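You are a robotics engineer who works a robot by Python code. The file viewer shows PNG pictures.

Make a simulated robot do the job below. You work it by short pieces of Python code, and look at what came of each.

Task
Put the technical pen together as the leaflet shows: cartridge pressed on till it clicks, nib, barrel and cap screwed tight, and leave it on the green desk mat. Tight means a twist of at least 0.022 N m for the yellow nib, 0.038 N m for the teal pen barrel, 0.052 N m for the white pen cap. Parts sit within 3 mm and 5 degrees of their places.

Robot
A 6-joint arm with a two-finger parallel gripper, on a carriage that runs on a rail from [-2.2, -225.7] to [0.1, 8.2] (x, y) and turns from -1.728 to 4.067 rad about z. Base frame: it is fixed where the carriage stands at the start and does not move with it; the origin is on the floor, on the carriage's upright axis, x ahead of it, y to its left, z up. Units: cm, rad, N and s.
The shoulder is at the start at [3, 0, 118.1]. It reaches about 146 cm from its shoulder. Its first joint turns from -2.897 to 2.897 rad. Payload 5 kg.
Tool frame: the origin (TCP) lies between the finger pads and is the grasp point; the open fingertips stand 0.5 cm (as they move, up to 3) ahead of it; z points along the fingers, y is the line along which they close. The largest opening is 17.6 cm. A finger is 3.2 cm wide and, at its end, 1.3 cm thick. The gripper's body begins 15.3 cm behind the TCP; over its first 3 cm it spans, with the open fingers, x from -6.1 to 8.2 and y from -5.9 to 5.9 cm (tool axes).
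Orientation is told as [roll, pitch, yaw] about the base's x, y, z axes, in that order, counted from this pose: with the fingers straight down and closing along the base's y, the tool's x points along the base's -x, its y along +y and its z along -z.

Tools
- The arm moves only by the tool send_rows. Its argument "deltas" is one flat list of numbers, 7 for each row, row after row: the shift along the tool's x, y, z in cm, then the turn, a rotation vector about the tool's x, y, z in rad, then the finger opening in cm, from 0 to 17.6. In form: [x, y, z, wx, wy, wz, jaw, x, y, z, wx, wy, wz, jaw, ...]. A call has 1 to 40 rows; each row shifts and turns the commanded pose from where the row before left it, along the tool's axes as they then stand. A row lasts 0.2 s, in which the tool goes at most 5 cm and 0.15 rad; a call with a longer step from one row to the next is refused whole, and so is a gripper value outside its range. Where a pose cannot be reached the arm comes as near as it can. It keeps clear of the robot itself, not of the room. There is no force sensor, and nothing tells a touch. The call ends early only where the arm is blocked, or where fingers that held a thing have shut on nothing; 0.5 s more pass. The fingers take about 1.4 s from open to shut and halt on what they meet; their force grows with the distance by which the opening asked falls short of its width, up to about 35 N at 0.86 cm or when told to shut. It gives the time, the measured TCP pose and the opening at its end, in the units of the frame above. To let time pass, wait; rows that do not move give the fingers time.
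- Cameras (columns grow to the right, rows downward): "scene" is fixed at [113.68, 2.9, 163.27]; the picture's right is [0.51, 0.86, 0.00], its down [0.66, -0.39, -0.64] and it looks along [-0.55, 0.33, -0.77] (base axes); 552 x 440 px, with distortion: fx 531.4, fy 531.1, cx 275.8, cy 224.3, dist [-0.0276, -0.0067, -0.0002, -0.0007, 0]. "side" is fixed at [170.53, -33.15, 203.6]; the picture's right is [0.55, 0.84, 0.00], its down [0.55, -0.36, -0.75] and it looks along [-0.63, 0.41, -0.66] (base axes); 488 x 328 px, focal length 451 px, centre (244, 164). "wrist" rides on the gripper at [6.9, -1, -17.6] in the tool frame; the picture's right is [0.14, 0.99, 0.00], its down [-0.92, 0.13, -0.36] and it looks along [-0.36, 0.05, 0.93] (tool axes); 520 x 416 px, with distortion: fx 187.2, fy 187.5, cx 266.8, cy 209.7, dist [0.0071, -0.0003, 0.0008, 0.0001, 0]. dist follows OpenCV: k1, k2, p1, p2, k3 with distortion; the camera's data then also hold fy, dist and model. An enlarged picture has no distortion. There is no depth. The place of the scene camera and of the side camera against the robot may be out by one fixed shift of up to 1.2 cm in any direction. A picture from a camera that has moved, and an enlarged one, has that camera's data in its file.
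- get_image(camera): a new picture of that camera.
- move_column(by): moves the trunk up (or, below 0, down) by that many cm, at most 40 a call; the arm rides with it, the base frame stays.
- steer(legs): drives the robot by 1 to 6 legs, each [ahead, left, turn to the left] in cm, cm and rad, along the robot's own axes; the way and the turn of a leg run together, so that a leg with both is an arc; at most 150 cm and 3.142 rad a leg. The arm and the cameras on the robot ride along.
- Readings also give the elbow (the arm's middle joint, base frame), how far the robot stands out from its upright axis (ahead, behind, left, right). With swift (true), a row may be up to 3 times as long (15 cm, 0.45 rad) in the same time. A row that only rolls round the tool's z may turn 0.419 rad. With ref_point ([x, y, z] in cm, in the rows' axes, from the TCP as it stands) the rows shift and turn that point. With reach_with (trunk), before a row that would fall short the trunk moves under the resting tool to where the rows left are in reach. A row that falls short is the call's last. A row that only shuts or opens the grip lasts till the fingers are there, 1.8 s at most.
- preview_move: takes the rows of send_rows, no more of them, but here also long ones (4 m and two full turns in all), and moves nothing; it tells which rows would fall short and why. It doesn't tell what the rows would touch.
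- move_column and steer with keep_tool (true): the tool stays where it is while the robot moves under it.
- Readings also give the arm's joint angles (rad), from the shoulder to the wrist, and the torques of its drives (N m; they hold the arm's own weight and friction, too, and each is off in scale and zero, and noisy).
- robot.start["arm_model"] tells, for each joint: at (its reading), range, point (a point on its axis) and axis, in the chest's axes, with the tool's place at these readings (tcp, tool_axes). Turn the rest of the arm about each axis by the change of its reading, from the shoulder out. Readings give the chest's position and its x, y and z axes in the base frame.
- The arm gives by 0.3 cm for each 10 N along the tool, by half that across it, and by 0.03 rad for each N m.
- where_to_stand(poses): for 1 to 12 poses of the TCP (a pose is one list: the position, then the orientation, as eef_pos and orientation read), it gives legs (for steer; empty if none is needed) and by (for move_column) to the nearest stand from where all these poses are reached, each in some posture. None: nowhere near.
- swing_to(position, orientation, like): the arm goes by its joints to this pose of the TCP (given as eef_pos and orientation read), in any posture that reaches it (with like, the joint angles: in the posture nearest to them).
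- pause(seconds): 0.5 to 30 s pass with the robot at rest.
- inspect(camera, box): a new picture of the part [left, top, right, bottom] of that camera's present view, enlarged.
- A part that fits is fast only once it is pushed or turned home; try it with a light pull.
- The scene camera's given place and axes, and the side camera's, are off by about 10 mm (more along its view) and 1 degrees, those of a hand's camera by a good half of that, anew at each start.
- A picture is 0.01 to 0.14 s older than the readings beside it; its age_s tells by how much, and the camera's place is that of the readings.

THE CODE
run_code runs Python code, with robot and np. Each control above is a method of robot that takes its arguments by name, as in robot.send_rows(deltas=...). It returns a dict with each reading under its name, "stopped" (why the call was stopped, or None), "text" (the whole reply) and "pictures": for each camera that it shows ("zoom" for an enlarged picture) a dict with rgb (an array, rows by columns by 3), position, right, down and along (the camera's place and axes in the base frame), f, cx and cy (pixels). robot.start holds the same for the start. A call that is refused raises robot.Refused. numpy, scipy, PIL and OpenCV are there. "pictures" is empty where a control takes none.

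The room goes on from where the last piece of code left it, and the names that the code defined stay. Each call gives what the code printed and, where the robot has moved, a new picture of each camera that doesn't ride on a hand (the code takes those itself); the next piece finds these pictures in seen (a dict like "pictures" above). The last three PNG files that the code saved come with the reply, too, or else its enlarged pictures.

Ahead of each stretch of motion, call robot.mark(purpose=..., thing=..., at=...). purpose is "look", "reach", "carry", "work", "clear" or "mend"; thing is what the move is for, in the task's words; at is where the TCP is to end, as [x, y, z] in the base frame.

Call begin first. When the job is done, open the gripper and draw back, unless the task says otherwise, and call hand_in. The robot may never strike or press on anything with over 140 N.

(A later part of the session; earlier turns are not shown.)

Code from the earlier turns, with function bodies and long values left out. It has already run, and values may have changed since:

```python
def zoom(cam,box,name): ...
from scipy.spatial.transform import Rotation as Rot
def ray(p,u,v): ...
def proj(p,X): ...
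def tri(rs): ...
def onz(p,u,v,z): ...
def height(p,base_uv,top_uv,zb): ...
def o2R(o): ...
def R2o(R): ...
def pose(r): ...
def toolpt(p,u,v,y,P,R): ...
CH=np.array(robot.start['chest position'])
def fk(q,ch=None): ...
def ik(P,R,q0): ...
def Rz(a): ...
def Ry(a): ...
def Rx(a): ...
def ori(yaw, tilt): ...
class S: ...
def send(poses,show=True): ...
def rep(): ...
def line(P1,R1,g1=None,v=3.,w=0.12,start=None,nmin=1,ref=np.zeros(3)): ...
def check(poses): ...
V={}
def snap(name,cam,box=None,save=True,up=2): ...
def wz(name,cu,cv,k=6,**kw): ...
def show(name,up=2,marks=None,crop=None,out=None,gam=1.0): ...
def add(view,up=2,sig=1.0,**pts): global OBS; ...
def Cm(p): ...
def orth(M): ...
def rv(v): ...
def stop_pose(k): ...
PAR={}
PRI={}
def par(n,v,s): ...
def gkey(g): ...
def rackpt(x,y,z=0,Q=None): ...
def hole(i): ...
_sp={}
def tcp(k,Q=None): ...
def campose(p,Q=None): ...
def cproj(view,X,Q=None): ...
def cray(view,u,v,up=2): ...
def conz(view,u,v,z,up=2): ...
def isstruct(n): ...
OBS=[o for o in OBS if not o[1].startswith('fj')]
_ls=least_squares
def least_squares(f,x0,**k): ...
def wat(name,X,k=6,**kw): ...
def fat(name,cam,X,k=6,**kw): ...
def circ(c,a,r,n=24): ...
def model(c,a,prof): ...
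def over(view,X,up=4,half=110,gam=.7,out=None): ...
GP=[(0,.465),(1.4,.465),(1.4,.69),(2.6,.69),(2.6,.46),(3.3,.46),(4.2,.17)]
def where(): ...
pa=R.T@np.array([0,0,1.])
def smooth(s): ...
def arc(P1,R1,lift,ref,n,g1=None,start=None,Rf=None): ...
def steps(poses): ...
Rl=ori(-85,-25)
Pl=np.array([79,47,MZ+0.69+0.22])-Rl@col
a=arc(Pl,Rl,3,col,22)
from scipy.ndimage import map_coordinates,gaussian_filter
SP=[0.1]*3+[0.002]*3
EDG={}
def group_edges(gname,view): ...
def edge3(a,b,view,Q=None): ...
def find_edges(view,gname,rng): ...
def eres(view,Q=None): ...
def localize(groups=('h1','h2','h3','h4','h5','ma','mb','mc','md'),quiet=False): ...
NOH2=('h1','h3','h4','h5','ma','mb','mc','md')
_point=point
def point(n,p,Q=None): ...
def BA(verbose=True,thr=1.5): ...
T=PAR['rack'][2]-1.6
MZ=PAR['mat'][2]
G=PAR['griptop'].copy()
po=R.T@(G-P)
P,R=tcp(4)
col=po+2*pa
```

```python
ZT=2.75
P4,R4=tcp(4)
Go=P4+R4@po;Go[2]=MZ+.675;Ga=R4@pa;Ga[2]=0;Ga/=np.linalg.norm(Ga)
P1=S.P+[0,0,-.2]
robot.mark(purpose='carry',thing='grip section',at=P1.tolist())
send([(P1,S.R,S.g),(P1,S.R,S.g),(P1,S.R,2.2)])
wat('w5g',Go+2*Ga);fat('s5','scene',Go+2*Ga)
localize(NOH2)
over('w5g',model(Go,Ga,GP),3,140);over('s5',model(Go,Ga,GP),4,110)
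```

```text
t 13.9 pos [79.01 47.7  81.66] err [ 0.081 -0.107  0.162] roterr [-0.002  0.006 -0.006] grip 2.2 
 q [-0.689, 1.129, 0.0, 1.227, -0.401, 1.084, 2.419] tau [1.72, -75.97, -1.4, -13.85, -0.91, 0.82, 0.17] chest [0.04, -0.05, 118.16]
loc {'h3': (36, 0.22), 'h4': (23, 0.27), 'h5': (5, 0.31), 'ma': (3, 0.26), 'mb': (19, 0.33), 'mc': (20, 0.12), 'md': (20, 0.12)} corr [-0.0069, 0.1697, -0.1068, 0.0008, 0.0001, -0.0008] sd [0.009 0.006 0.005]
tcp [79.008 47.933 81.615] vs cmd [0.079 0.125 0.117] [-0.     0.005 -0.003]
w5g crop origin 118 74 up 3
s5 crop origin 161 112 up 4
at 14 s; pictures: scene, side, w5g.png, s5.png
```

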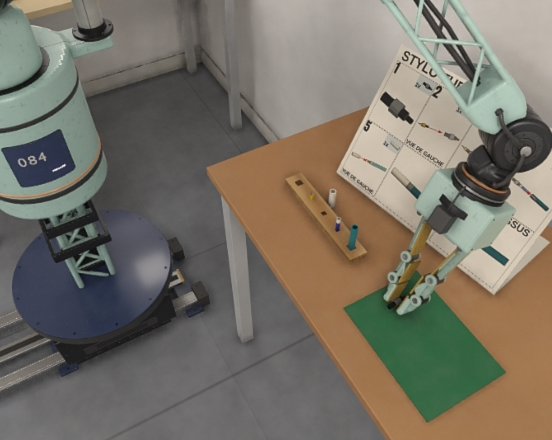

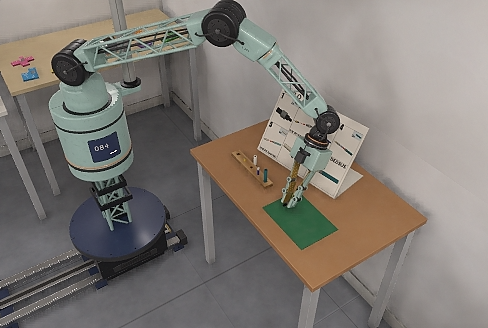

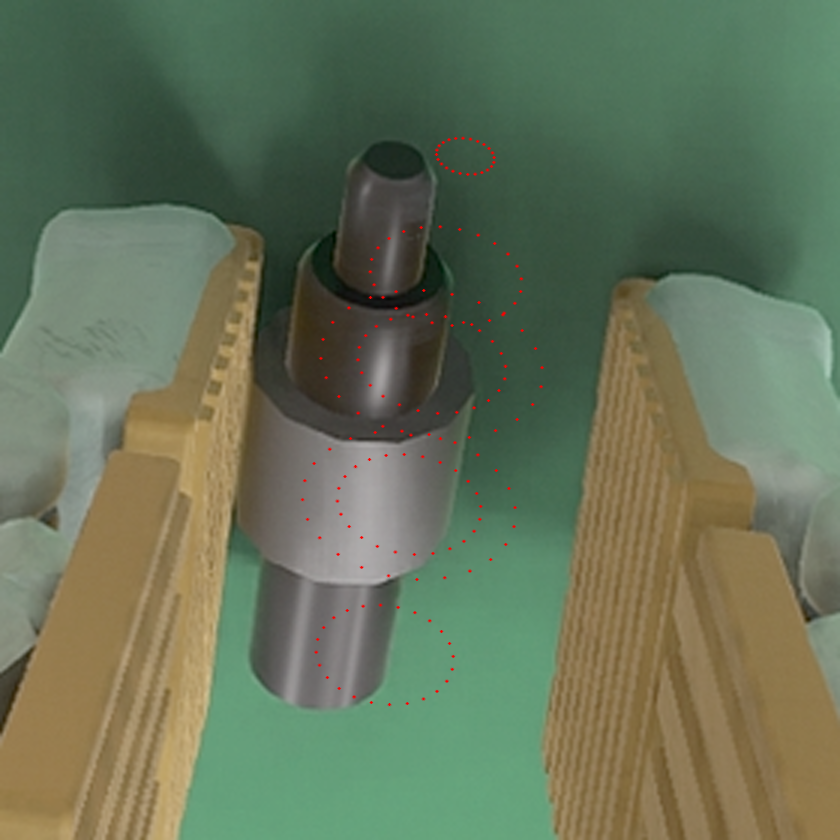

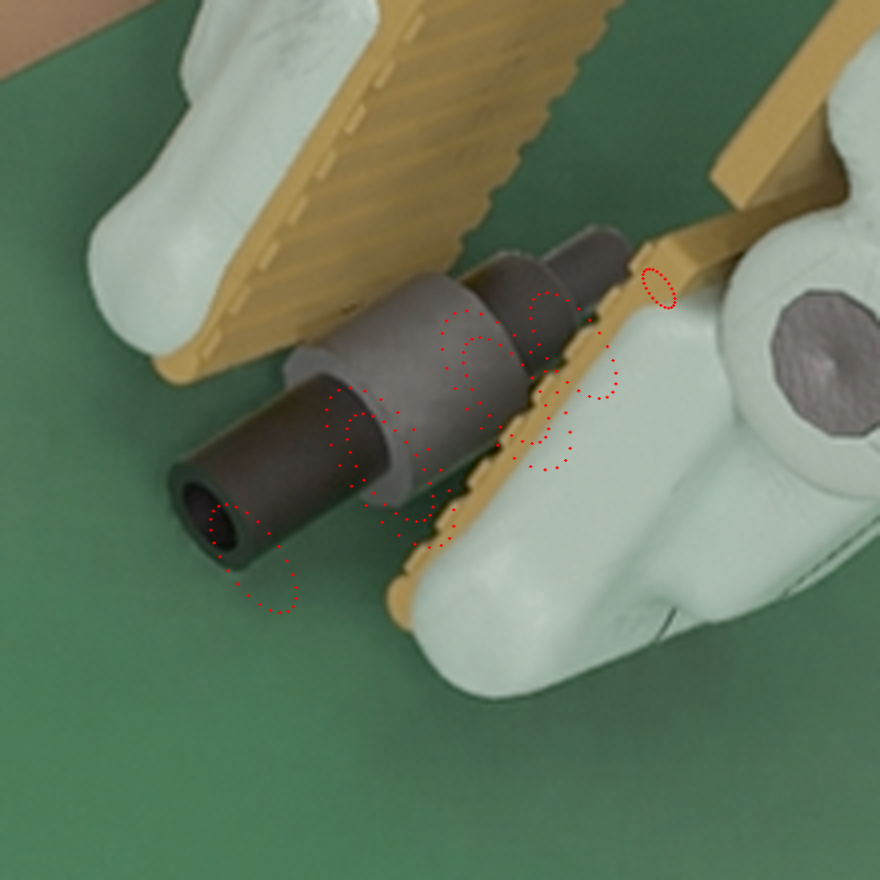

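```python
def cp(view,u,v,x0,y0,up): return cray(view,x0+u/up,y0+v/up,1)
def atz(r,z): o,d=r;return o+d*(z-o[2])/d[2]
tip=atz(cp('w5g',393,160,118,74,3),MZ+.675);fr=atz(cp('s5',210,516,161,112,4),MZ+.675)
print(tip,fr,np.linalg.norm(tip-fr))
Ga=(tip-fr)/np.linalg.norm(tip-fr);Go=(tip+fr)/2-2.1*Ga
yaw=np.degrees(np.arctan2(Ga[1],Ga[0]))-180;print(yaw)
R2=ori(yaw,60);P2=Go+0.68*Ga;P2[2]=MZ+0.14;P2=P2-R2@np.array([-1.6,0,ZT])
a=arc(P2,R2,1.0,np.array([0,0,ZT]),20,2.6);steps(a);check(a)
print([round(min((p+r@np.array([s*1.6,0,2.88]))[2] for s in(1,-1))-MZ,2) for p,r,g in a])
robot.mark(purpose='reach',thing='grip section',at=P2.tolist())
send(a)
wat('w6g',Go+2*Ga);fat('s6','scene',Go+2*Ga)
P,R=localize(NOH2)
over('w6g',model(Go,Ga,GP),3,140);over('s6',model(Go,Ga,GP),3,140)
```

```text
[78.505 49.18  78.849] [78.799 45.072 78.849] 4.11850561543463
-85.90913807074568
max step 0.38 0.138
n 20 qmin [-0.691  0.957 -0.     1.235 -0.404  0.526  0.355] qmax [-0.195  1.14   0.     1.713  1.514  1.074  2.422] end [-0.195  1.14   0.     1.695  1.514  1.037  0.355]
[np.float64(0.13), np.float64(0.25), np.float64(0.41), np.float64(0.6), np.float64(0.83), np.float64(1.09), np.float64(1.38), np.float64(1.57), np.float64(1.46), np.float64(1.32), np.float64(1.18), np.float64(1.03), np.float64(0.88), np.float64(0.74), np.float64(0.61), np.float64(0.49), np.float64(0.37), np.float64(0.26), np.float64(0.16), np.float64(0.08)]
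t 18.3 pos [78.74 43.93 81.23] err [-0.126 -0.202  0.156] roterr [ 0.005  0.001 -0.004] grip 2.58 
 q [-0.192, 1.14, 0.0, 1.696, 1.517, 1.038, 0.354] tau [3.63, -68.14, -0.98, -8.07, 0.47, 1.65, -0.04] chest [0.03, -0.05, 118.16]
loc {'h3': (36, 0.25), 'h4': (24, 0.01), 'h5': (10, 0.38), 'ma': (8, 0.17), 'mb': (20, 0.26), 'mc': (20, 0.14), 'md': (20, 0.1)} corr [-0.1674, -0.071, -0.1038, -0.0009, 0.0014, -0.0008] sd [0.014 0.006 0.006]
tcp [78.92  44.036 81.13 ] vs cmd [ 0.054 -0.097  0.056] [ 0.002  0.001 -0.003]
w6g crop origin 128 69 up 3
s6 crop origin 131 82 up 3
at 18 s; pictures: scene, side, w6g.png, s6.png
```

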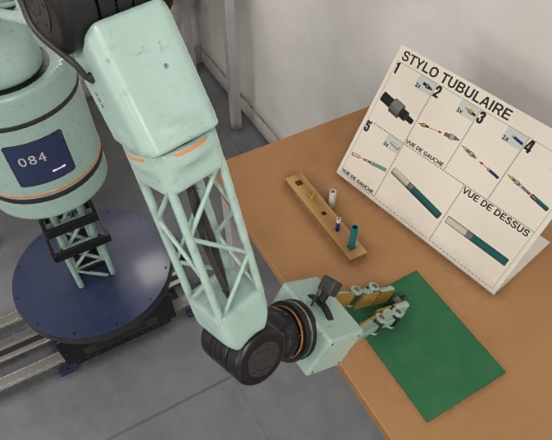

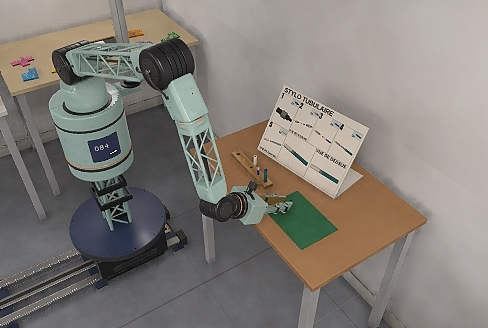

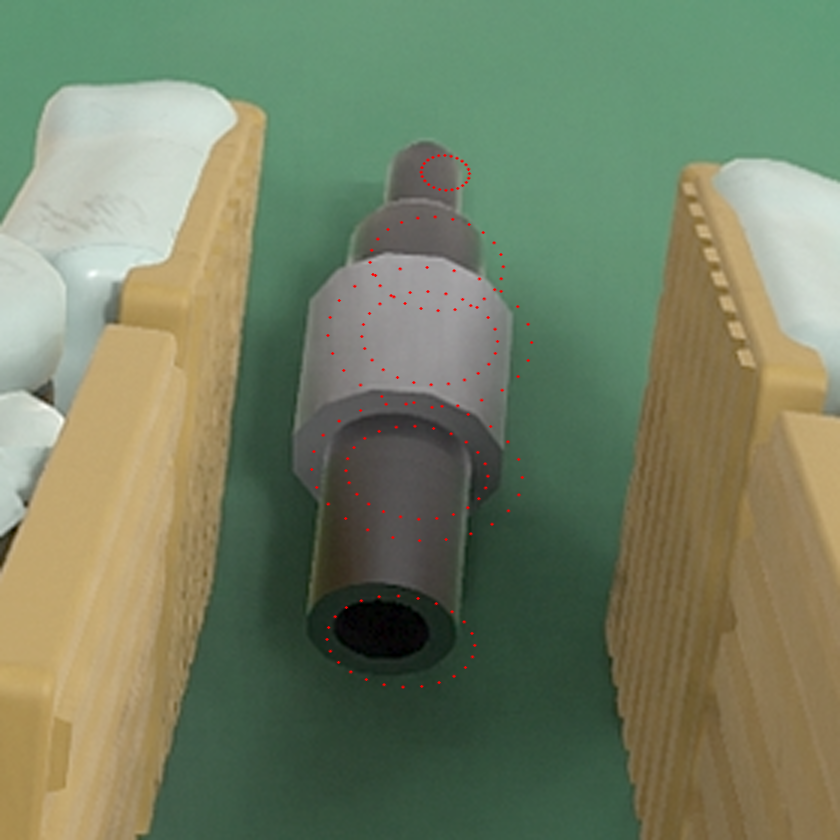

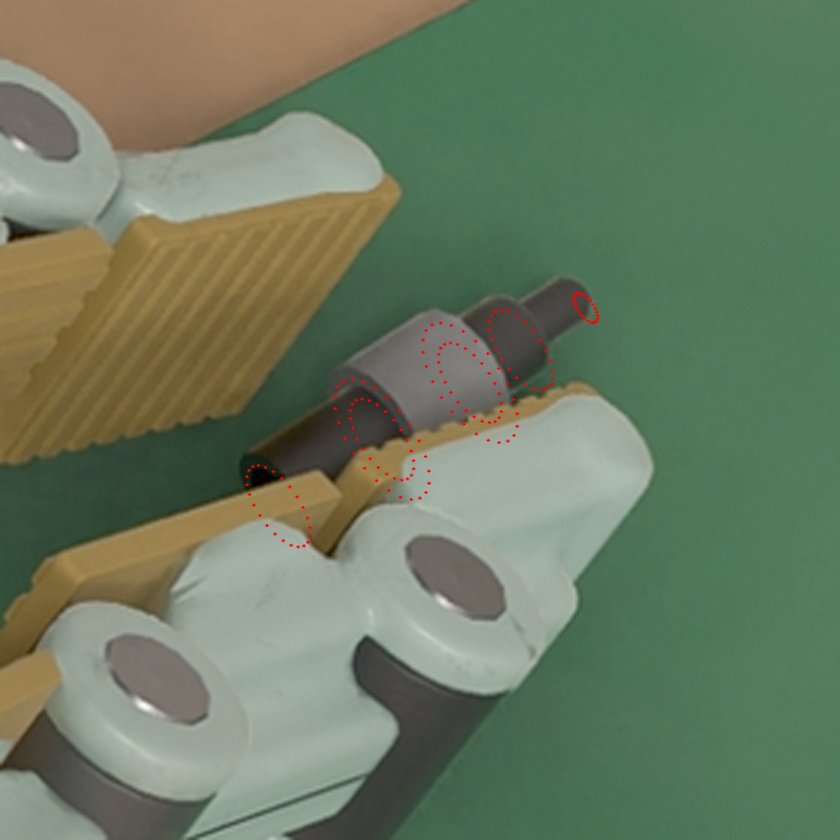

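```python
for dz in(0,.05,.1):
    z=MZ+.675+dz
    print(dz,atz(cp('w5g',393,160,118,74,3),z)-4.2*Ga,atz(cp('s5',210,516,161,112,4),z),atz(cp('w6g',383,628,128,69,3),z))
Go=atz(cp('w6g',383,628,128,69,3),MZ+.72)
print(R.T@(Go-P),R.T@Ga)
lc=P+R@np.array([-1.6,0,ZT]);print('corner s',(lc-Go)@Ga,'below axis',Go[2]-lc[2])
```

```text
0 [78.805 44.991 78.849] [78.799 45.072 78.849] [78.675 45.118 78.849]
0.05 [78.8   45.029 78.899] [78.819 45.047 78.899] [78.676 45.079 78.899]
0.1 [78.796 45.067 78.949] [78.838 45.022 78.949] [78.677 45.041 78.949]
[-1.409 -0.17   2.036] [ 0.499 -0.003  0.867]
corner s 0.5235299748637072 below axis 0.521736231889733
at 18 s; pictures: none, as the robot has not moved
```

```python
P2=S.P-0.15*S.R[:,1]+0.12*Ga+[0,0,-.03]
robot.mark(purpose='reach',thing='grip section',at=P2.tolist())
send([(P2,S.R,2.0),(P2,S.R,0.25)])
wat('w7g',Go+2*Ga);fat('s7','scene',Go+2*Ga)
P,R=localize(NOH2)
po=R.T@(Go-P);po[1]=0;pa=np.array([.5,0,.866]);print(po)
over('w7g',model(P+R@po,R@pa,GP),3,140);over('s7',model(P+R@po,R@pa,GP),3,140)
```

```text
t 19.4 pos [78.58 44.08 81.  ] err [-0.128 -0.161 -0.044] roterr [-0.001  0.003 -0.006] grip 0.85 
 q [-0.195, 1.138, 0.0, 1.702, 1.518, 1.033, 0.354] tau [0.26, -69.38, -1.36, -7.69, 0.24, 2.43, 0.03] chest [0.05, -0.05, 118.15]
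loc {'h3': (36, 0.03), 'h4': (24, 0.13), 'h5': (10, 0.26), 'ma': (6, 0.25), 'mb': (20, 0.24), 'mc': (20, 0.12), 'md': (20, 0.06)} corr [0.0146, -0.0677, -0.027, -0.0032, -0.0004, -0.0007] sd [0.014 0.006 0.006]
tcp [78.738 44.133 81.059] vs cmd [ 0.03  -0.109  0.015] [-0.004  0.003 -0.005]
[-1.392  0.     1.913]
w7g crop origin 119 70 up 3
s7 crop origin 132 82 up 3
at 19 s; pictures: scene, side, w7g.png, s7.png
```

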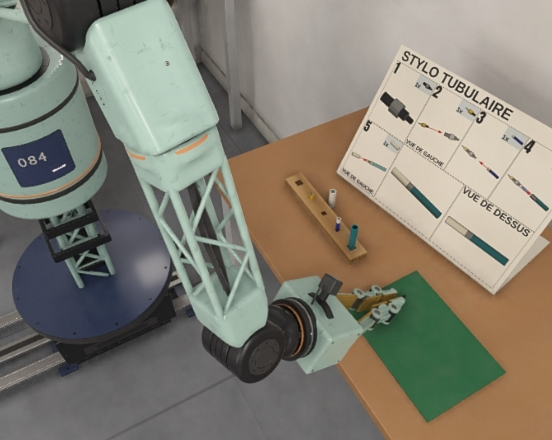

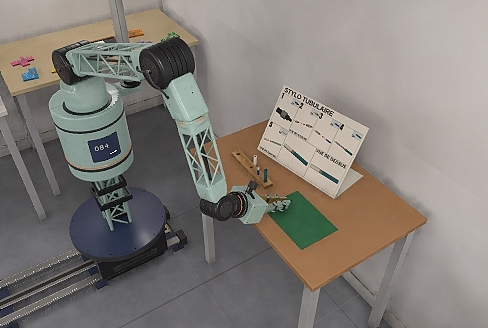

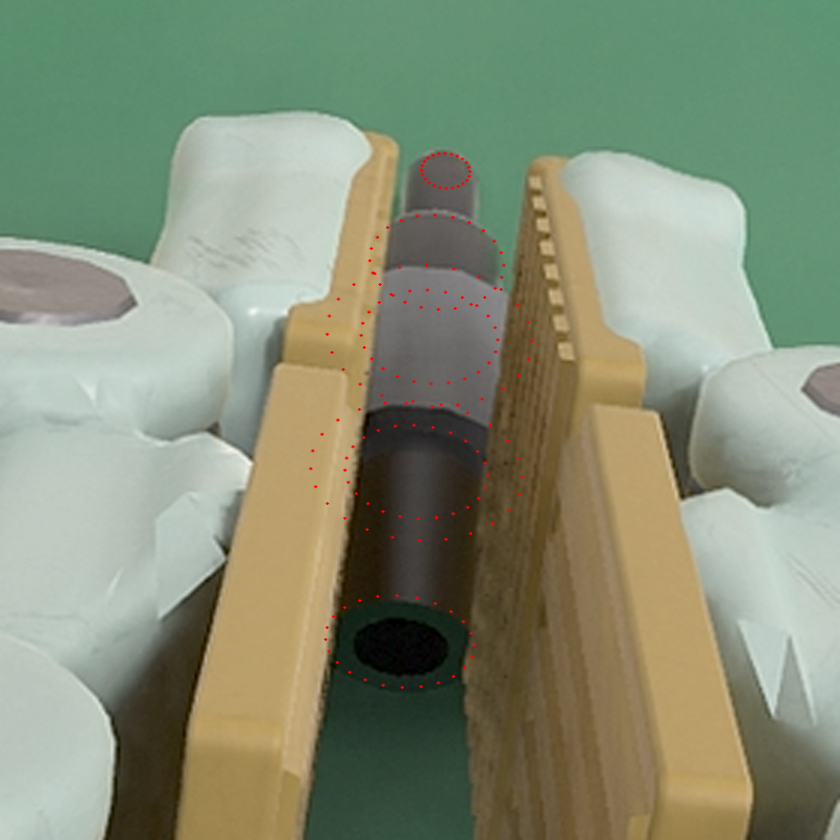

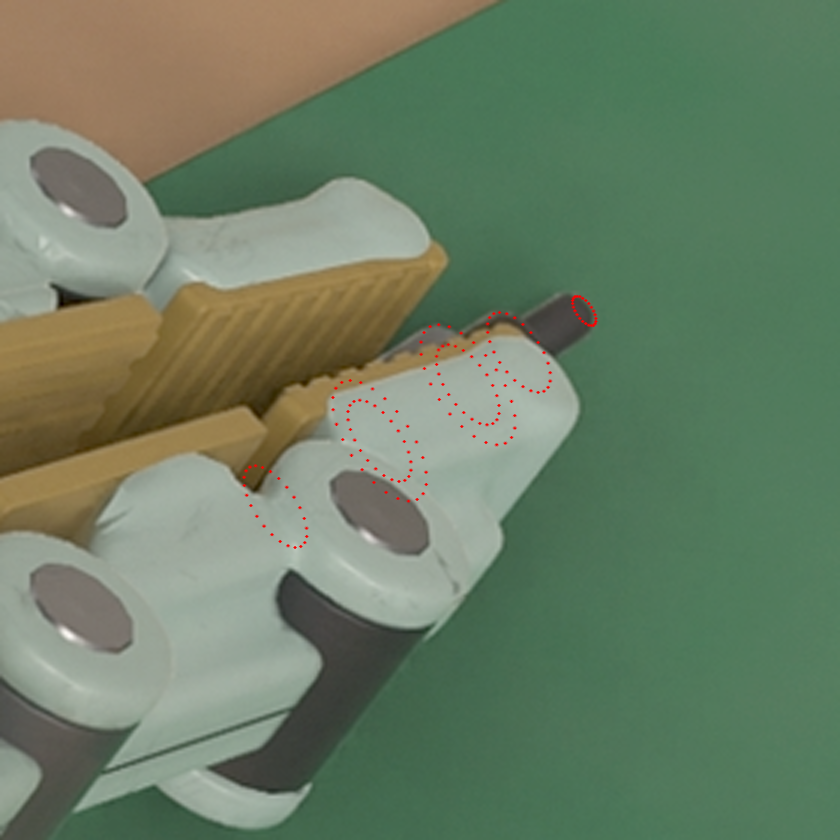

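```python
def boxpts(x,y,z,d=.5):
    g=[np.linspace(a,b,max(2,int((b-a)/d)+1)) for a,b in(x,y,z)];return np.stack(np.meshgrid(*g),-1).reshape(-1,3)
def handpts(g):
    g=max(g,.9);zt=2.75 if g<2 else 2.95;o=[]
    for s in(1,-1):
        for y,z in[((g/2,g/2+1.35),(zt-3.1,zt)),((g/2,g/2+3.05),(zt-5.7,zt-3.1)),((g/2,g/2+3.4),(zt-10.5,zt-5.7)),((g/2,5.5),(-15.3,zt-10.5))]:
            o.append(boxpts((-1.6,1.6) if z[1]==zt else (-1.8,1.8),y,z)*[1,s,1])
    o+=[boxpts((-4.5,4.5),(-5.9,5.9),(-36,-15.3),1.5),boxpts((-6.5,8.7),(-3,3),(-23,-15.3),1.5)]
    return np.concatenate(o)
RZ=PAR['rack'][2]
CYL=dict(nib=(hole(2),.45,RZ+2.3),cap=(PAR['captop'],.7,PAR['captop'][2]),cart=(hole(4),.43,PAR['carttop'][2]),bar=(hole(5),.7,PAR['bartop'][2]))
L0=PAR['leafL'];eL=PAR['leafR']-L0;eL/=np.linalg.norm(eL);bk=np.array([-eL[1],eL[0],0]);uL=bk*.5+np.array([0,0,.866]);nL=np.cross(eL,uL)
def clear(poses,held=None):
    m={}
    for P,R,g in poses:
        X=handpts(g)
        if held is not None: X=np.concatenate([X,held])
        X=P+X@R.T;d={}
        for n,(c,r,zt) in CYL.items(): d[n]=np.hypot(np.maximum(np.linalg.norm(X[:,:2]-c[:2],axis=1)-r,0),np.maximum(X[:,2]-zt,0)).min()
        d['rack']=np.linalg.norm(np.maximum(np.abs(X-(hole(3)-[0,0,.8]))-[12.5,2.1,.8],0),axis=1).min()
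        d['table']=np.hypot(np.maximum(30-X[:,1],0),np.maximum(X[:,2]-T,0)).min()
        Y=(X-L0)@np.stack([eL,uL,nL],1);d['leaf']=np.linalg.norm(np.maximum(np.abs(Y-[20.2,14,-.3])-[21.2,15.2,.3],0),axis=1).min()
        for k in d: m[k]=min(m.get(k,99),round(float(d[k]),2))
    print('clear',m)
def plan(a,held=None): steps(a);check(a);clear(a,held);return a
tipT=po+4.2*pa
R3=ori(8,-30);print(R3@pa)
P3=hole(3)+[0,0,.35]-R3@tipT
y0=yaw
a=plan(arc(P3,R3,(11,11),tipT,30,Rf=lambda e:ori(y0+(8-y0)*e**1.6,60-90*(1-(1-e)**1.3))),model(po,pa,GP))
```

```text
[-0. -0. -1.]
max step 1.81 0.151
n 30 qmin [-0.934  0.702 -0.     1.703 -2.31   0.377  0.358] qmax [-0.198  1.13   0.     2.324  1.514  1.034  3.097] end [-0.933  0.788  0.     2.324 -2.31   0.503  3.097]
clear {'nib': 2.05, 'cap': 1.19, 'cart': 2.87, 'bar': 1.93, 'rack': 0.35, 'table': 0.85, 'leaf': 9.49}
at 19 s; pictures: none, as the robot has not moved
```

```python
q=np.array([-0.933,0.788,0,2.324,-2.31,0.503,3.097])
for y in (-60,-45,-30,-20,-10,-5,0,8,15,25,40):
    Rr=ori(y,-30);Pp=hole(3)+[0,0,-1.5]-Rr@tipT;print(y,ik(Pp,Rr,q),end=' ');clear([(Pp,Rr,1.6)])
def preview(poses):
    rows=[];P,R=S.P,S.R
    for (p,rr,g) in poses:
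        rows+=list(R.T@(p-P))+list(Rot.from_matrix(R.T@rr).as_rotvec())+[float(g)];P,R=p,rr
    print(robot.preview_move(deltas=[float(x) for x in rows])['text'])
preview(a)
```

```text
-60 [-0.983  0.917 -0.     1.845 -0.705  0.764  2.641] clear {'nib': 1.17, 'cap': 0.16, 'cart': 2.48, 'bar': 6.86, 'rack': 0.48, 'table': 2.08, 'leaf': 1.46}
-45 [-1.006  0.887 -0.     1.958 -0.938  0.65   2.65 ] clear {'nib': 0.76, 'cap': 0.0, 'cart': 2.84, 'bar': 7.45, 'rack': 0.48, 'table': 2.08, 'leaf': 2.65}
-30 [-1.012  0.86   0.     2.071 -1.255  0.554  2.734] clear {'nib': 0.65, 'cap': 0.0, 'cart': 3.34, 'bar': 7.88, 'rack': 0.48, 'table': 2.08, 'leaf': 5.95}
-20 [-1.006  0.846 -0.     2.145 -1.521  0.511  2.836] clear {'nib': 0.86, 'cap': 0.0, 'cart': 3.69, 'bar': 8.22, 'rack': 0.48, 'table': 2.08, 'leaf': 7.15}
-10 [-0.99   0.834 -0.     2.214 -1.818  0.494  2.96 ] clear {'nib': 0.97, 'cap': 0.14, 'cart': 3.91, 'bar': 8.58, 'rack': 0.48, 'table': 2.08, 'leaf': 7.43}
-5 [-0.977  0.83  -0.     2.246 -1.971  0.495  3.02 ] clear {'nib': 1.05, 'cap': 0.37, 'cart': 3.98, 'bar': 8.68, 'rack': 0.48, 'table': 2.08, 'leaf': 7.62}
0 [-0.962  0.826  0.     2.277 -2.121  0.502  3.075] clear {'nib': 1.17, 'cap': 0.57, 'cart': 4.04, 'bar': 8.73, 'rack': 0.48, 'table': 2.08, 'leaf': 7.85}
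8 [-0.933  0.822  0.     2.32  -2.349  0.524  3.142] clear {'nib': 0.97, 'cap': 0.84, 'cart': 3.92, 'bar': 8.6, 'rack': 0.48, 'table': 2.08, 'leaf': 8.26}
15 [-0.901  0.82  -0.     2.352 -2.532  0.548  3.176] clear {'nib': 0.9, 'cap': 1.02, 'cart': 3.79, 'bar': 8.36, 'rack': 0.48, 'table': 2.08, 'leaf': 8.68}
25 [-0.847  0.818  0.     2.387 -2.77   0.583  3.188] clear {'nib': 0.73, 'cap': 1.17, 'cart': 3.48, 'bar': 8.0, 'rack': 0.48, 'table': 2.08, 'leaf': 9.36}
40 [-0.754  0.818 -0.     2.411 -3.093  0.611  3.15 ] clear {'nib': 0.76, 'cap': 1.17, 'cart': 2.96, 'bar': 7.55, 'rack': 0.48, 'table': 2.08, 'leaf': 9.46}
would fall short: row 30 (row 30: joint 6 at its end (1 is at the shoulder); short by 0.7 cm and 0.017 rad; another posture of the arm reaches the last pose; with reach_with the robot looks for a place from which the rows are in reach)
at 19 s; pictures: scene, side
```

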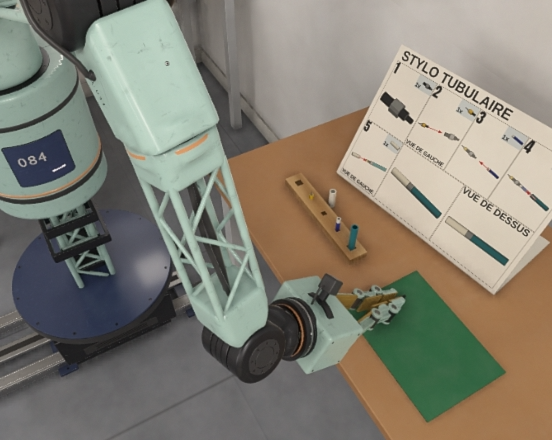

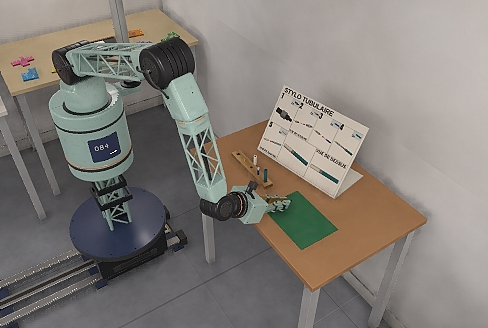

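```python
CH0=CH.copy()
for dz in(0,-5,-8,-11,-14):
    CH=CH0+[0,0,dz]
    for y in(-3,0,5):
        Rr=ori(y,-30);Pp=hole(3)+[0,0,-1.5]-Rr@tipT;print(dz,y,ik(Pp,Rr,q))
    print('   vertical',ik(hole(3)+[0,0,5],ori(0,0),[-.7,.8,0,1.9,0,.5,.7]))
CH=CH0
```

```text
0 -3 [-0.972  0.828  0.     2.259 -2.032  0.497  3.043]
0 0 [-0.962  0.826  0.     2.277 -2.121  0.502  3.075]
0 5 [-0.945  0.823 -0.     2.305 -2.266  0.515  3.12 ]
   vertical [-0.739  0.793 -0.     2.002  0.     0.347  0.739]
-5 -3 [-0.972  0.741  0.     2.265 -1.889  0.467  2.882]
-5 0 [-0.962  0.738  0.     2.283 -1.983  0.465  2.919]
-5 5 [-0.945  0.733  0.     2.311 -2.139  0.465  2.977]
   vertical [-0.739  0.722 -0.     1.999  0.     0.421  0.739]
-8 -3 [-0.972  0.689 -0.     2.265 -1.787  0.453  2.769]
-8 0 [-0.962  0.685 -0.     2.283 -1.882  0.446  2.807]
-8 5 [-0.945  0.679  0.     2.311 -2.043  0.439  2.87 ]
   vertical [-0.739  0.681  0.     1.993  0.     0.468  0.739]
-11 -3 [-0.972  0.639  0.     2.261 -1.675  0.444  2.645]
-11 0 [-0.962  0.634 -0.     2.279 -1.768  0.432  2.681]
-11 5 [-0.945  0.627  0.     2.307 -1.928  0.416  2.744]
   vertical [-0.739  0.641  0.     1.983  0.     0.517  0.739]
-14 -3 [-0.972  0.589 -0.     2.254 -1.555  0.442  2.512]
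-14 0 [-0.962  0.583  0.     2.272 -1.642  0.424  2.543]
-14 5 [-0.945  0.575  0.     2.3   -1.797  0.399  2.601]
   vertical [-0.739  0.603 -0.     1.971  0.     0.567  0.739]
at 19 s; pictures: none, as the robot has not moved
```

```python
R3=ori(2,-30);P3=hole(3)+[0,0,.6]-R3@tipT
a=plan(arc(P3+[0,0,8],R3,(11,.5),tipT,31,Rf=lambda e:ori(y0+(2-y0)*e**1.6,60-90*(1-(1-e)**1.3))),model(po,pa,GP))
preview(a)
```

```text
max step 1.74 0.141
n 31 qmin [-0.956  0.646 -0.     1.703 -1.867  0.416  0.357] qmax [-0.198  1.13   0.     2.292  1.515  1.034  2.745] end [-0.956  0.646  0.     2.292 -1.867  0.429  2.745]
clear {'nib': 7.68, 'cap': 6.61, 'cart': 5.45, 'bar': 2.41, 'rack': 7.9, 'table': 0.83, 'leaf': 12.73}
every row is in reach
at 19 s; pictures: scene, side
```

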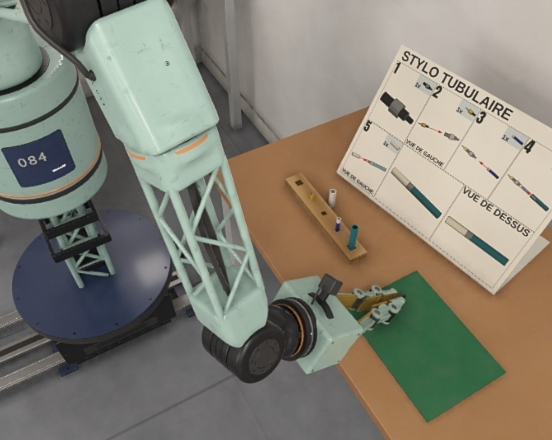

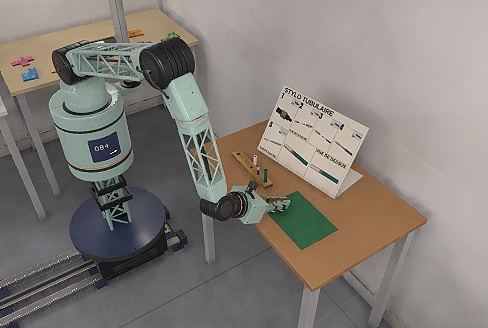

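```python
robot.mark(purpose='carry',thing='grip section',at=(P3-[0,0,2.2]).tolist())
r=send(a)
P,R=localize(NOH2)
if not r['stopped'] and np.linalg.norm(P-S.P)<.4:
    r=robot.move_column(by=-8);S.P=S.P+[0,0,-8];S.last=r;S.log.append((S.P.copy(),S.R.copy(),S.g,{k:v for k,v in r.items() if k!='pictures'}));rep();CH=np.array(r['chest position'])
    wat('w9g',hole(3)+[0,0,1.5]);fat('s9','scene',hole(3)+[0,0,3]);fat('d9','side',hole(3)+[0,0,3])
    P,R=localize(NOH2)
    def holepts(i): return np.array([point('h%d%s'%(i,c),None) for c in 'abcd'])
    M=np.concatenate([model(P+R@po,R@pa,GP),holepts(3)])
    print('tip-hole',P+R@tipT-hole(3),R@pa)
    over('w9g',M,3,140);over('s9',M,5,90);over('d9',M,8,55)
```

```text
STOPPED time_s: 20.8
eef_pos: [77.97, 44.12, 84.47]
orientation: [0.003, 0.974, -1.494]
grip_width: 0.0
joint angles: [-0.213, 1.059, 0.0, 1.742, 1.475, 0.969, 0.41]
joint torques: [1.81, -70.52, -4.0, -9.66, 0.88, 2.51, -0.02]
elbow: [60.44, 12.53, 146.14]
joints allow a turn about the tool's z of: [2.618, -3.316]
trunk travel left (down, up): [-14.8, 20.2]
robot x, y, heading: [0.23, -0.31, -0.005]
stands out: [86.5, 24.7, 47.3, 248.9]
chest position: [0.09, -0.05, 118.15]
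chest axes: [[1.0, -0.0001, -0.0003], [0.0001, 1.0, 0.0], [0.0003, 0.0, 1.0]]
stopped in row 5: the held thing left the tool; the commanded pose is now the measured one
t 20.8 pos [77.97 44.12 84.47] err [25.613 -2.648 -8.827] roterr [ 1.087  1.21  -1.212] grip 0.0 
 q [-0.213, 1.059, 0.0, 1.742, 1.475, 0.969, 0.41] tau [1.81, -70.52, -4.0, -9.66, 0.88, 2.51, -0.02] chest [0.09, -0.05, 118.15]
loc {'h1': (32, 0.27), 'h3': (36, 0.13), 'h4': (24, 0.23), 'h5': (10, 0.25), 'ma': (7, 0.25), 'mb': (20, 0.26), 'mc': (20, 0.13), 'md': (20, 0.12)} corr [-0.0189, 0.0549, -0.0377, -0.0017, -0.0002, -0.0008] sd [0.009 0.009 0.007]
tcp [78.021 44.194 84.469] vs cmd [25.664 -2.574 -8.828] [ 1.086  1.211 -1.211]
at 21 s; pictures: scene, side, 122_zoom.png, 123_zoom.png, 124_zoom.png
```

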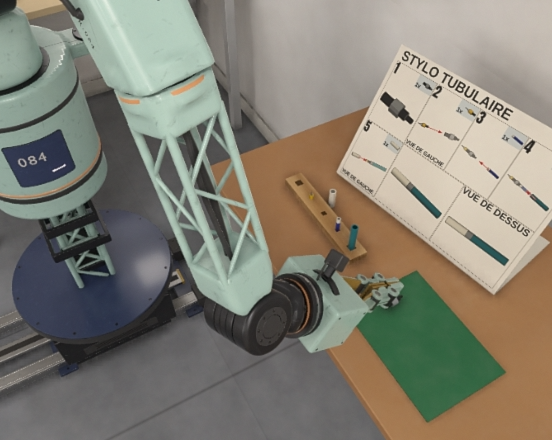

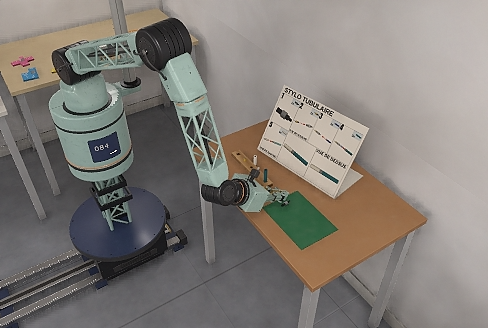

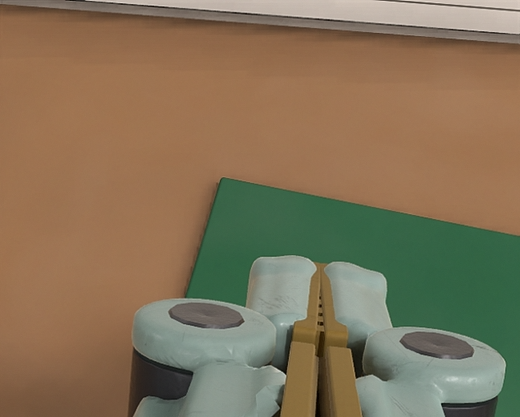

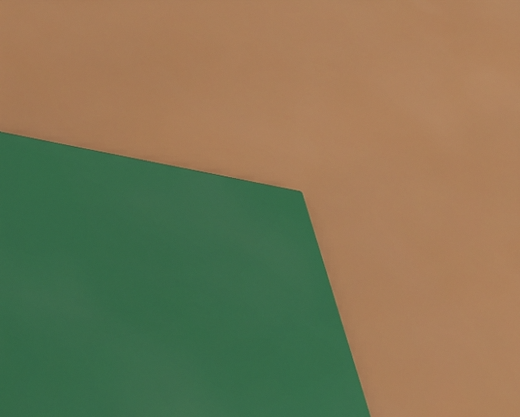

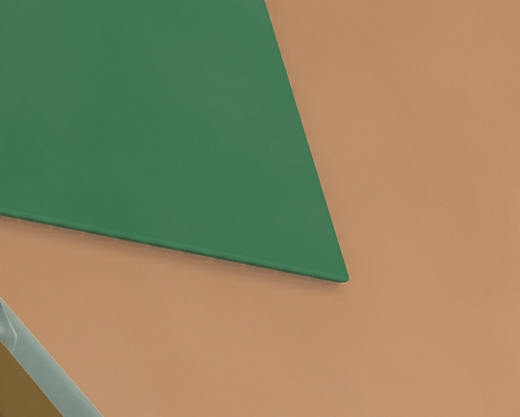

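```python
S.P,S.R=tcp(len(S.log));S.g=0.25
snap('s8','scene',[330,245,450,345]);snap('d8','side',[250,175,331,230]);snap('w8','wrist')
```

```text
at 21 s; pictures: s8.png, d8.png, w8.png
```

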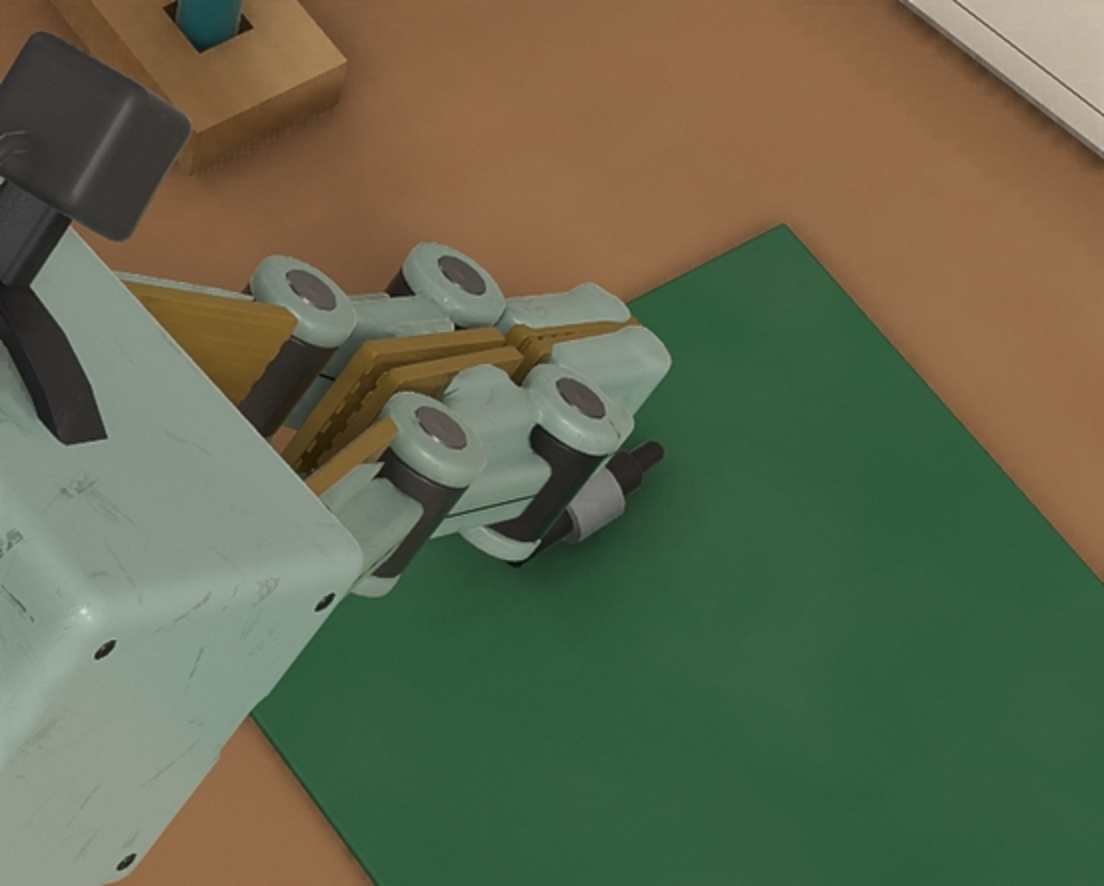

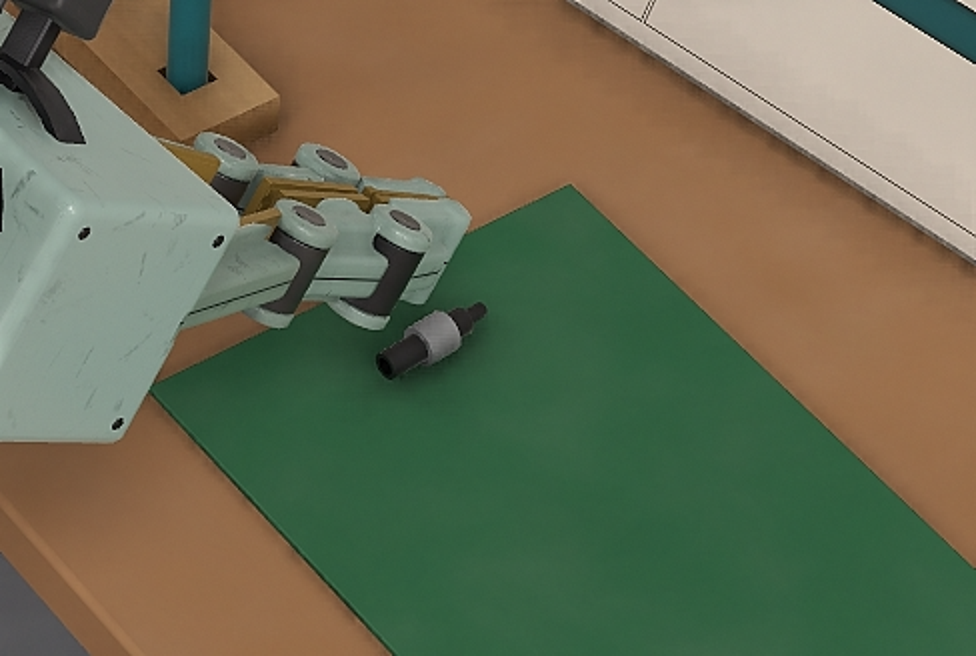

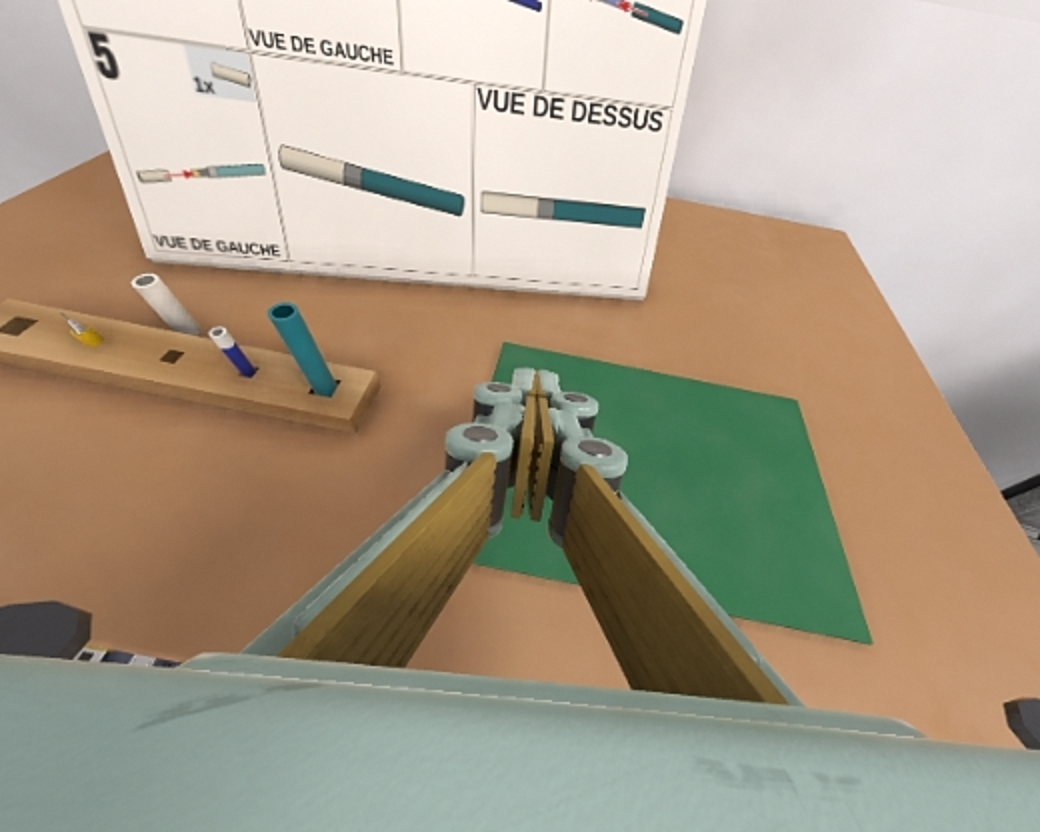

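```python
z=MZ+.70
fr=atz(cray('d8',384.5,366),z);tp=atz(cray('d8',482,308.5),z);tp2=atz(cray('s8',657,450),z);print(fr,tp,tp2,np.linalg.norm(tp2-fr))
tp=(tp+tp2)/2;Ga=(tp-fr)/np.linalg.norm(tp-fr);Go=(tp+fr)/2-2.1*Ga
yaw=np.degrees(np.arctan2(Ga[1],Ga[0]))-180;print(yaw,Go)
R2=ori(yaw,70);P2=Go+2.05*Ga;P2[2]=MZ+0.08;P2=P2-R2@np.array([-1.6,0,ZT])
a=[(S.P,S.R,2.6)];a=plan(a+arc(P2,R2,(0,1.0),np.array([0,0,ZT]),7,2.6))
robot.mark(purpose='mend',thing='grip section',at=P2.tolist())
send(a)
wat('w9g',Go+2*Ga);fat('s9','scene',Go+2*Ga)
P,R=localize(NOH2)
def padpts(P,R,g,zt=ZT): return P+np.array([[x,s*g/2,z] for s in(1,-1) for x,z in[(-1.6,zt),(-.8,zt),(0,zt),(.8,zt),(1.6,zt),(1.6,zt-1),(-1.6,zt-1)]])@R.T
M=np.concatenate([model(Go,Ga,GP),padpts(P,R,2.6,2.86)])
over('w9g',M,3,140);over('s9',M,3,140)
lc=P+R@np.array([-1.6,0,ZT]);print('corner s',(lc-Go)@Ga,'below axis',Go[2]-lc[2],R.T@(Go+2*Ga-P))
```

```text
[78.402 44.539 78.874] [78.094 48.692 78.874] [78.145 48.691 78.874] 4.160001414673635
-86.1139730757825 [78.403 44.52  78.874]
max step 0.88 0.065
n 8 qmin [-0.214  1.06  -0.     1.672  1.475  0.967  0.27 ] qmax [-0.171  1.216  0.     1.741  1.579  1.208  0.411] end [-0.171  1.216  0.     1.672  1.579  1.208  0.27 ]
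clear {'nib': 24.08, 'cap': 21.59, 'cart': 14.12, 'bar': 8.61, 'rack': 7.15, 'table': 0.25, 'leaf': 14.22}
t 23.2 pos [78.37 44.45 80.8 ] err [-0.032 -0.083  0.102] roterr [0.005 0.002 0.004] grip 2.57 
 q [-0.169, 1.216, 0.0, 1.67, 1.573, 1.211, 0.274] tau [2.7, -69.5, -0.75, -8.95, 0.86, 1.58, 0.04] chest [0.04, -0.06, 118.16]
loc {'h3': (36, 0.04), 'h4': (24, 0.24), 'h5': (11, 0.24), 'ma': (7, 0.14), 'mb': (20, 0.36), 'mc': (20, 0.25), 'md': (20, 0.13)} corr [-0.0604, 0.1718, -0.0344, -0.0012, 0.0014, -0.0012] sd [0.015 0.006 0.005]
tcp [78.382 44.486 80.768] vs cmd [-0.02  -0.048  0.071] [0.001 0.002 0.005]
w9g crop origin 129 44 up 3
s9 crop origin 139 56 up 3
corner s 2.0057467248984002 below axis 0.5477404113966458 [-1.087  0.036  2.557]
at 23 s; pictures: scene, side, w9g.png, s9.png
```

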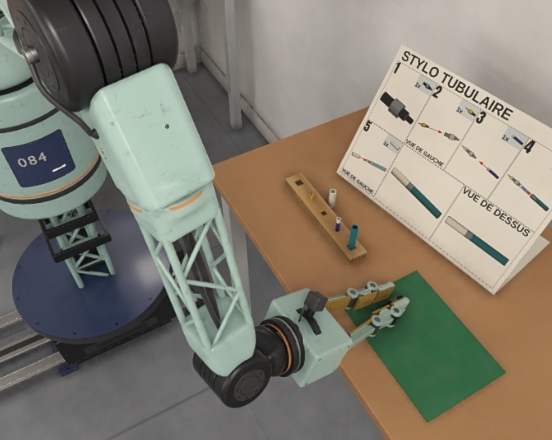

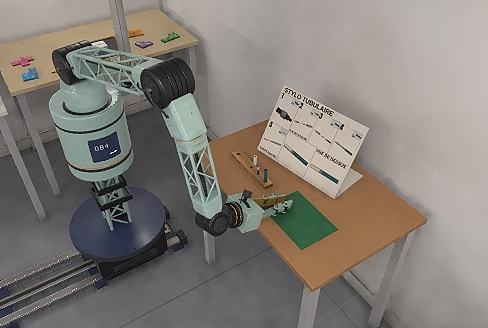

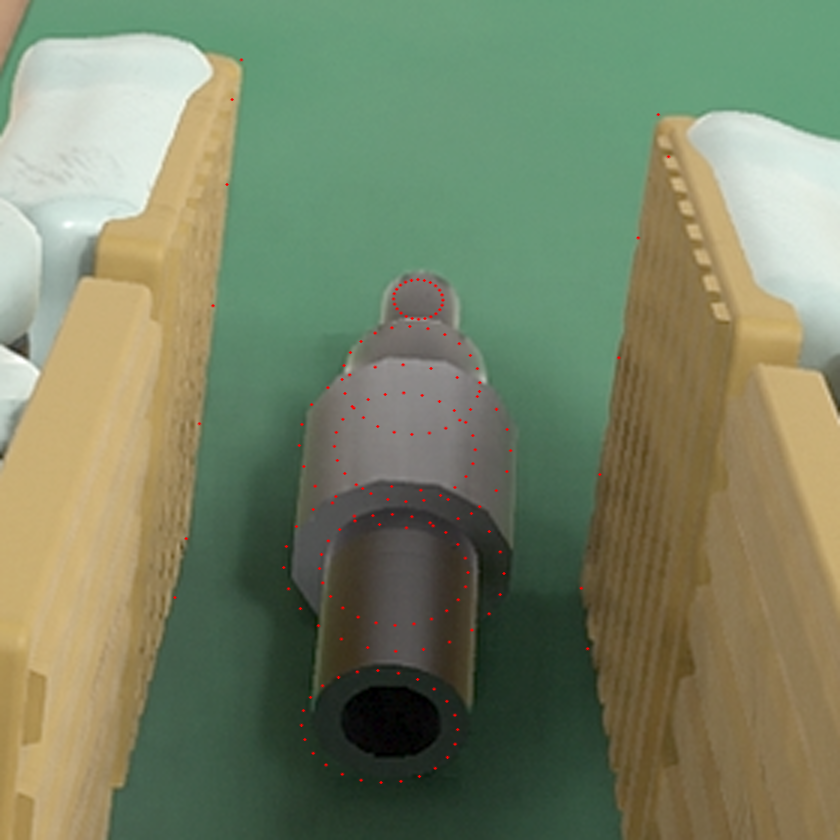

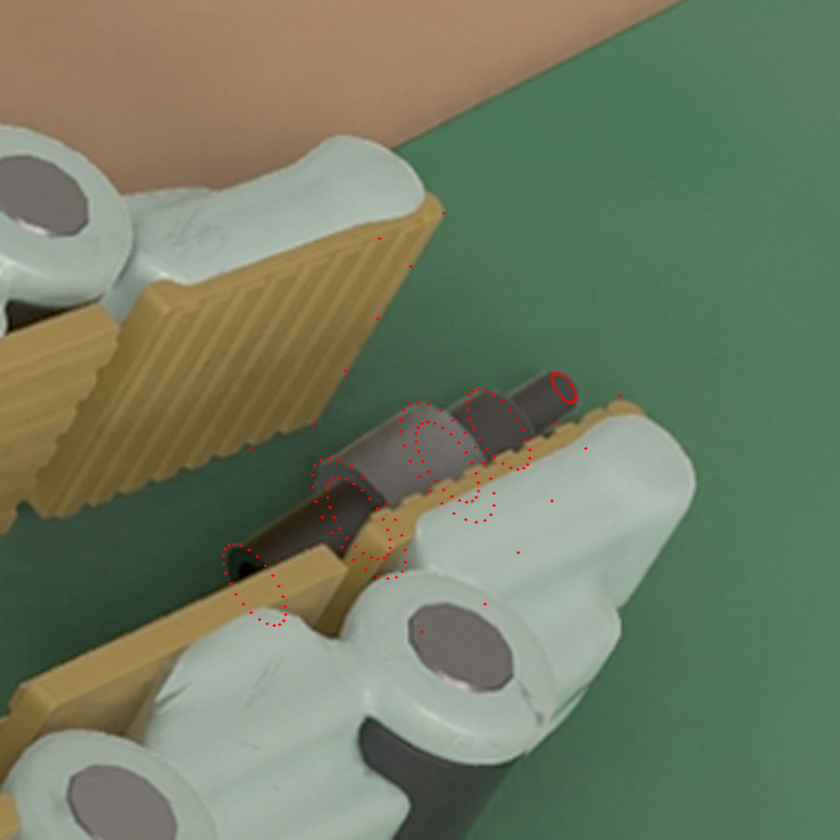

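```python
_send=send
def send(poses,show=True):
    r=_send(poses,False)
    if r['stopped']: S.P,S.R=pose(r)
    if show: rep()
    return r
P2=S.P+0.1*Ga+[0,0,-.1]+0.05*S.R[:,1]
robot.mark(purpose='mend',thing='grip section',at=P2.tolist())
send([(P2,S.R,2.0),(P2,S.R,0.85),(P2+[0,0,.3],S.R,.85),(P2+[0,0,.8],S.R,.85)])
wat('w10g',Go+2*Ga+[0,0,.8]);fat('s10','scene',Go+2*Ga);fat('d10','side',Go+2*Ga,save=False)
P,R=localize(NOH2)
po=R.T@(Go+[0,0,.8]-P);po[1]=0;pa=np.array([.342,0,.9397]);print(po)
over('w10g',model(P+R@po,R@pa,GP),3,140);over('s10',model(P+R@po,R@pa,GP),3,140)
```

```text
t 24.8 pos [78.35 44.68 81.45] err [-0.095  0.044  0.052] roterr [0.003 0.001 0.003] grip 1.34 
 q [-0.171, 1.208, 0.0, 1.677, 1.578, 1.211, 0.274] tau [1.46, -71.13, -2.54, -8.61, 0.82, 3.03, 0.21] chest [0.05, -0.05, 118.15]
loc {'h3': (36, 0.13), 'h4': (24, 0.25), 'h5': (11, 0.46), 'ma': (7, 0.28), 'mb': (20, 0.35), 'mc': (20, 0.25), 'md': (20, 0.12)} corr [0.0549, 0.1001, -0.1132, -0.0029, -0.0015, 0.0005] sd [0.015 0.006 0.005]
tcp [78.417 44.63  81.381] vs cmd [-0.028 -0.007 -0.016] [0.003 0.001 0.   ]
[-1.643  0.     0.478]
w10g crop origin 117 74 up 3
s10 crop origin 137 69 up 3
at 25 s; pictures: scene, side, w10g.png, s10.png
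```

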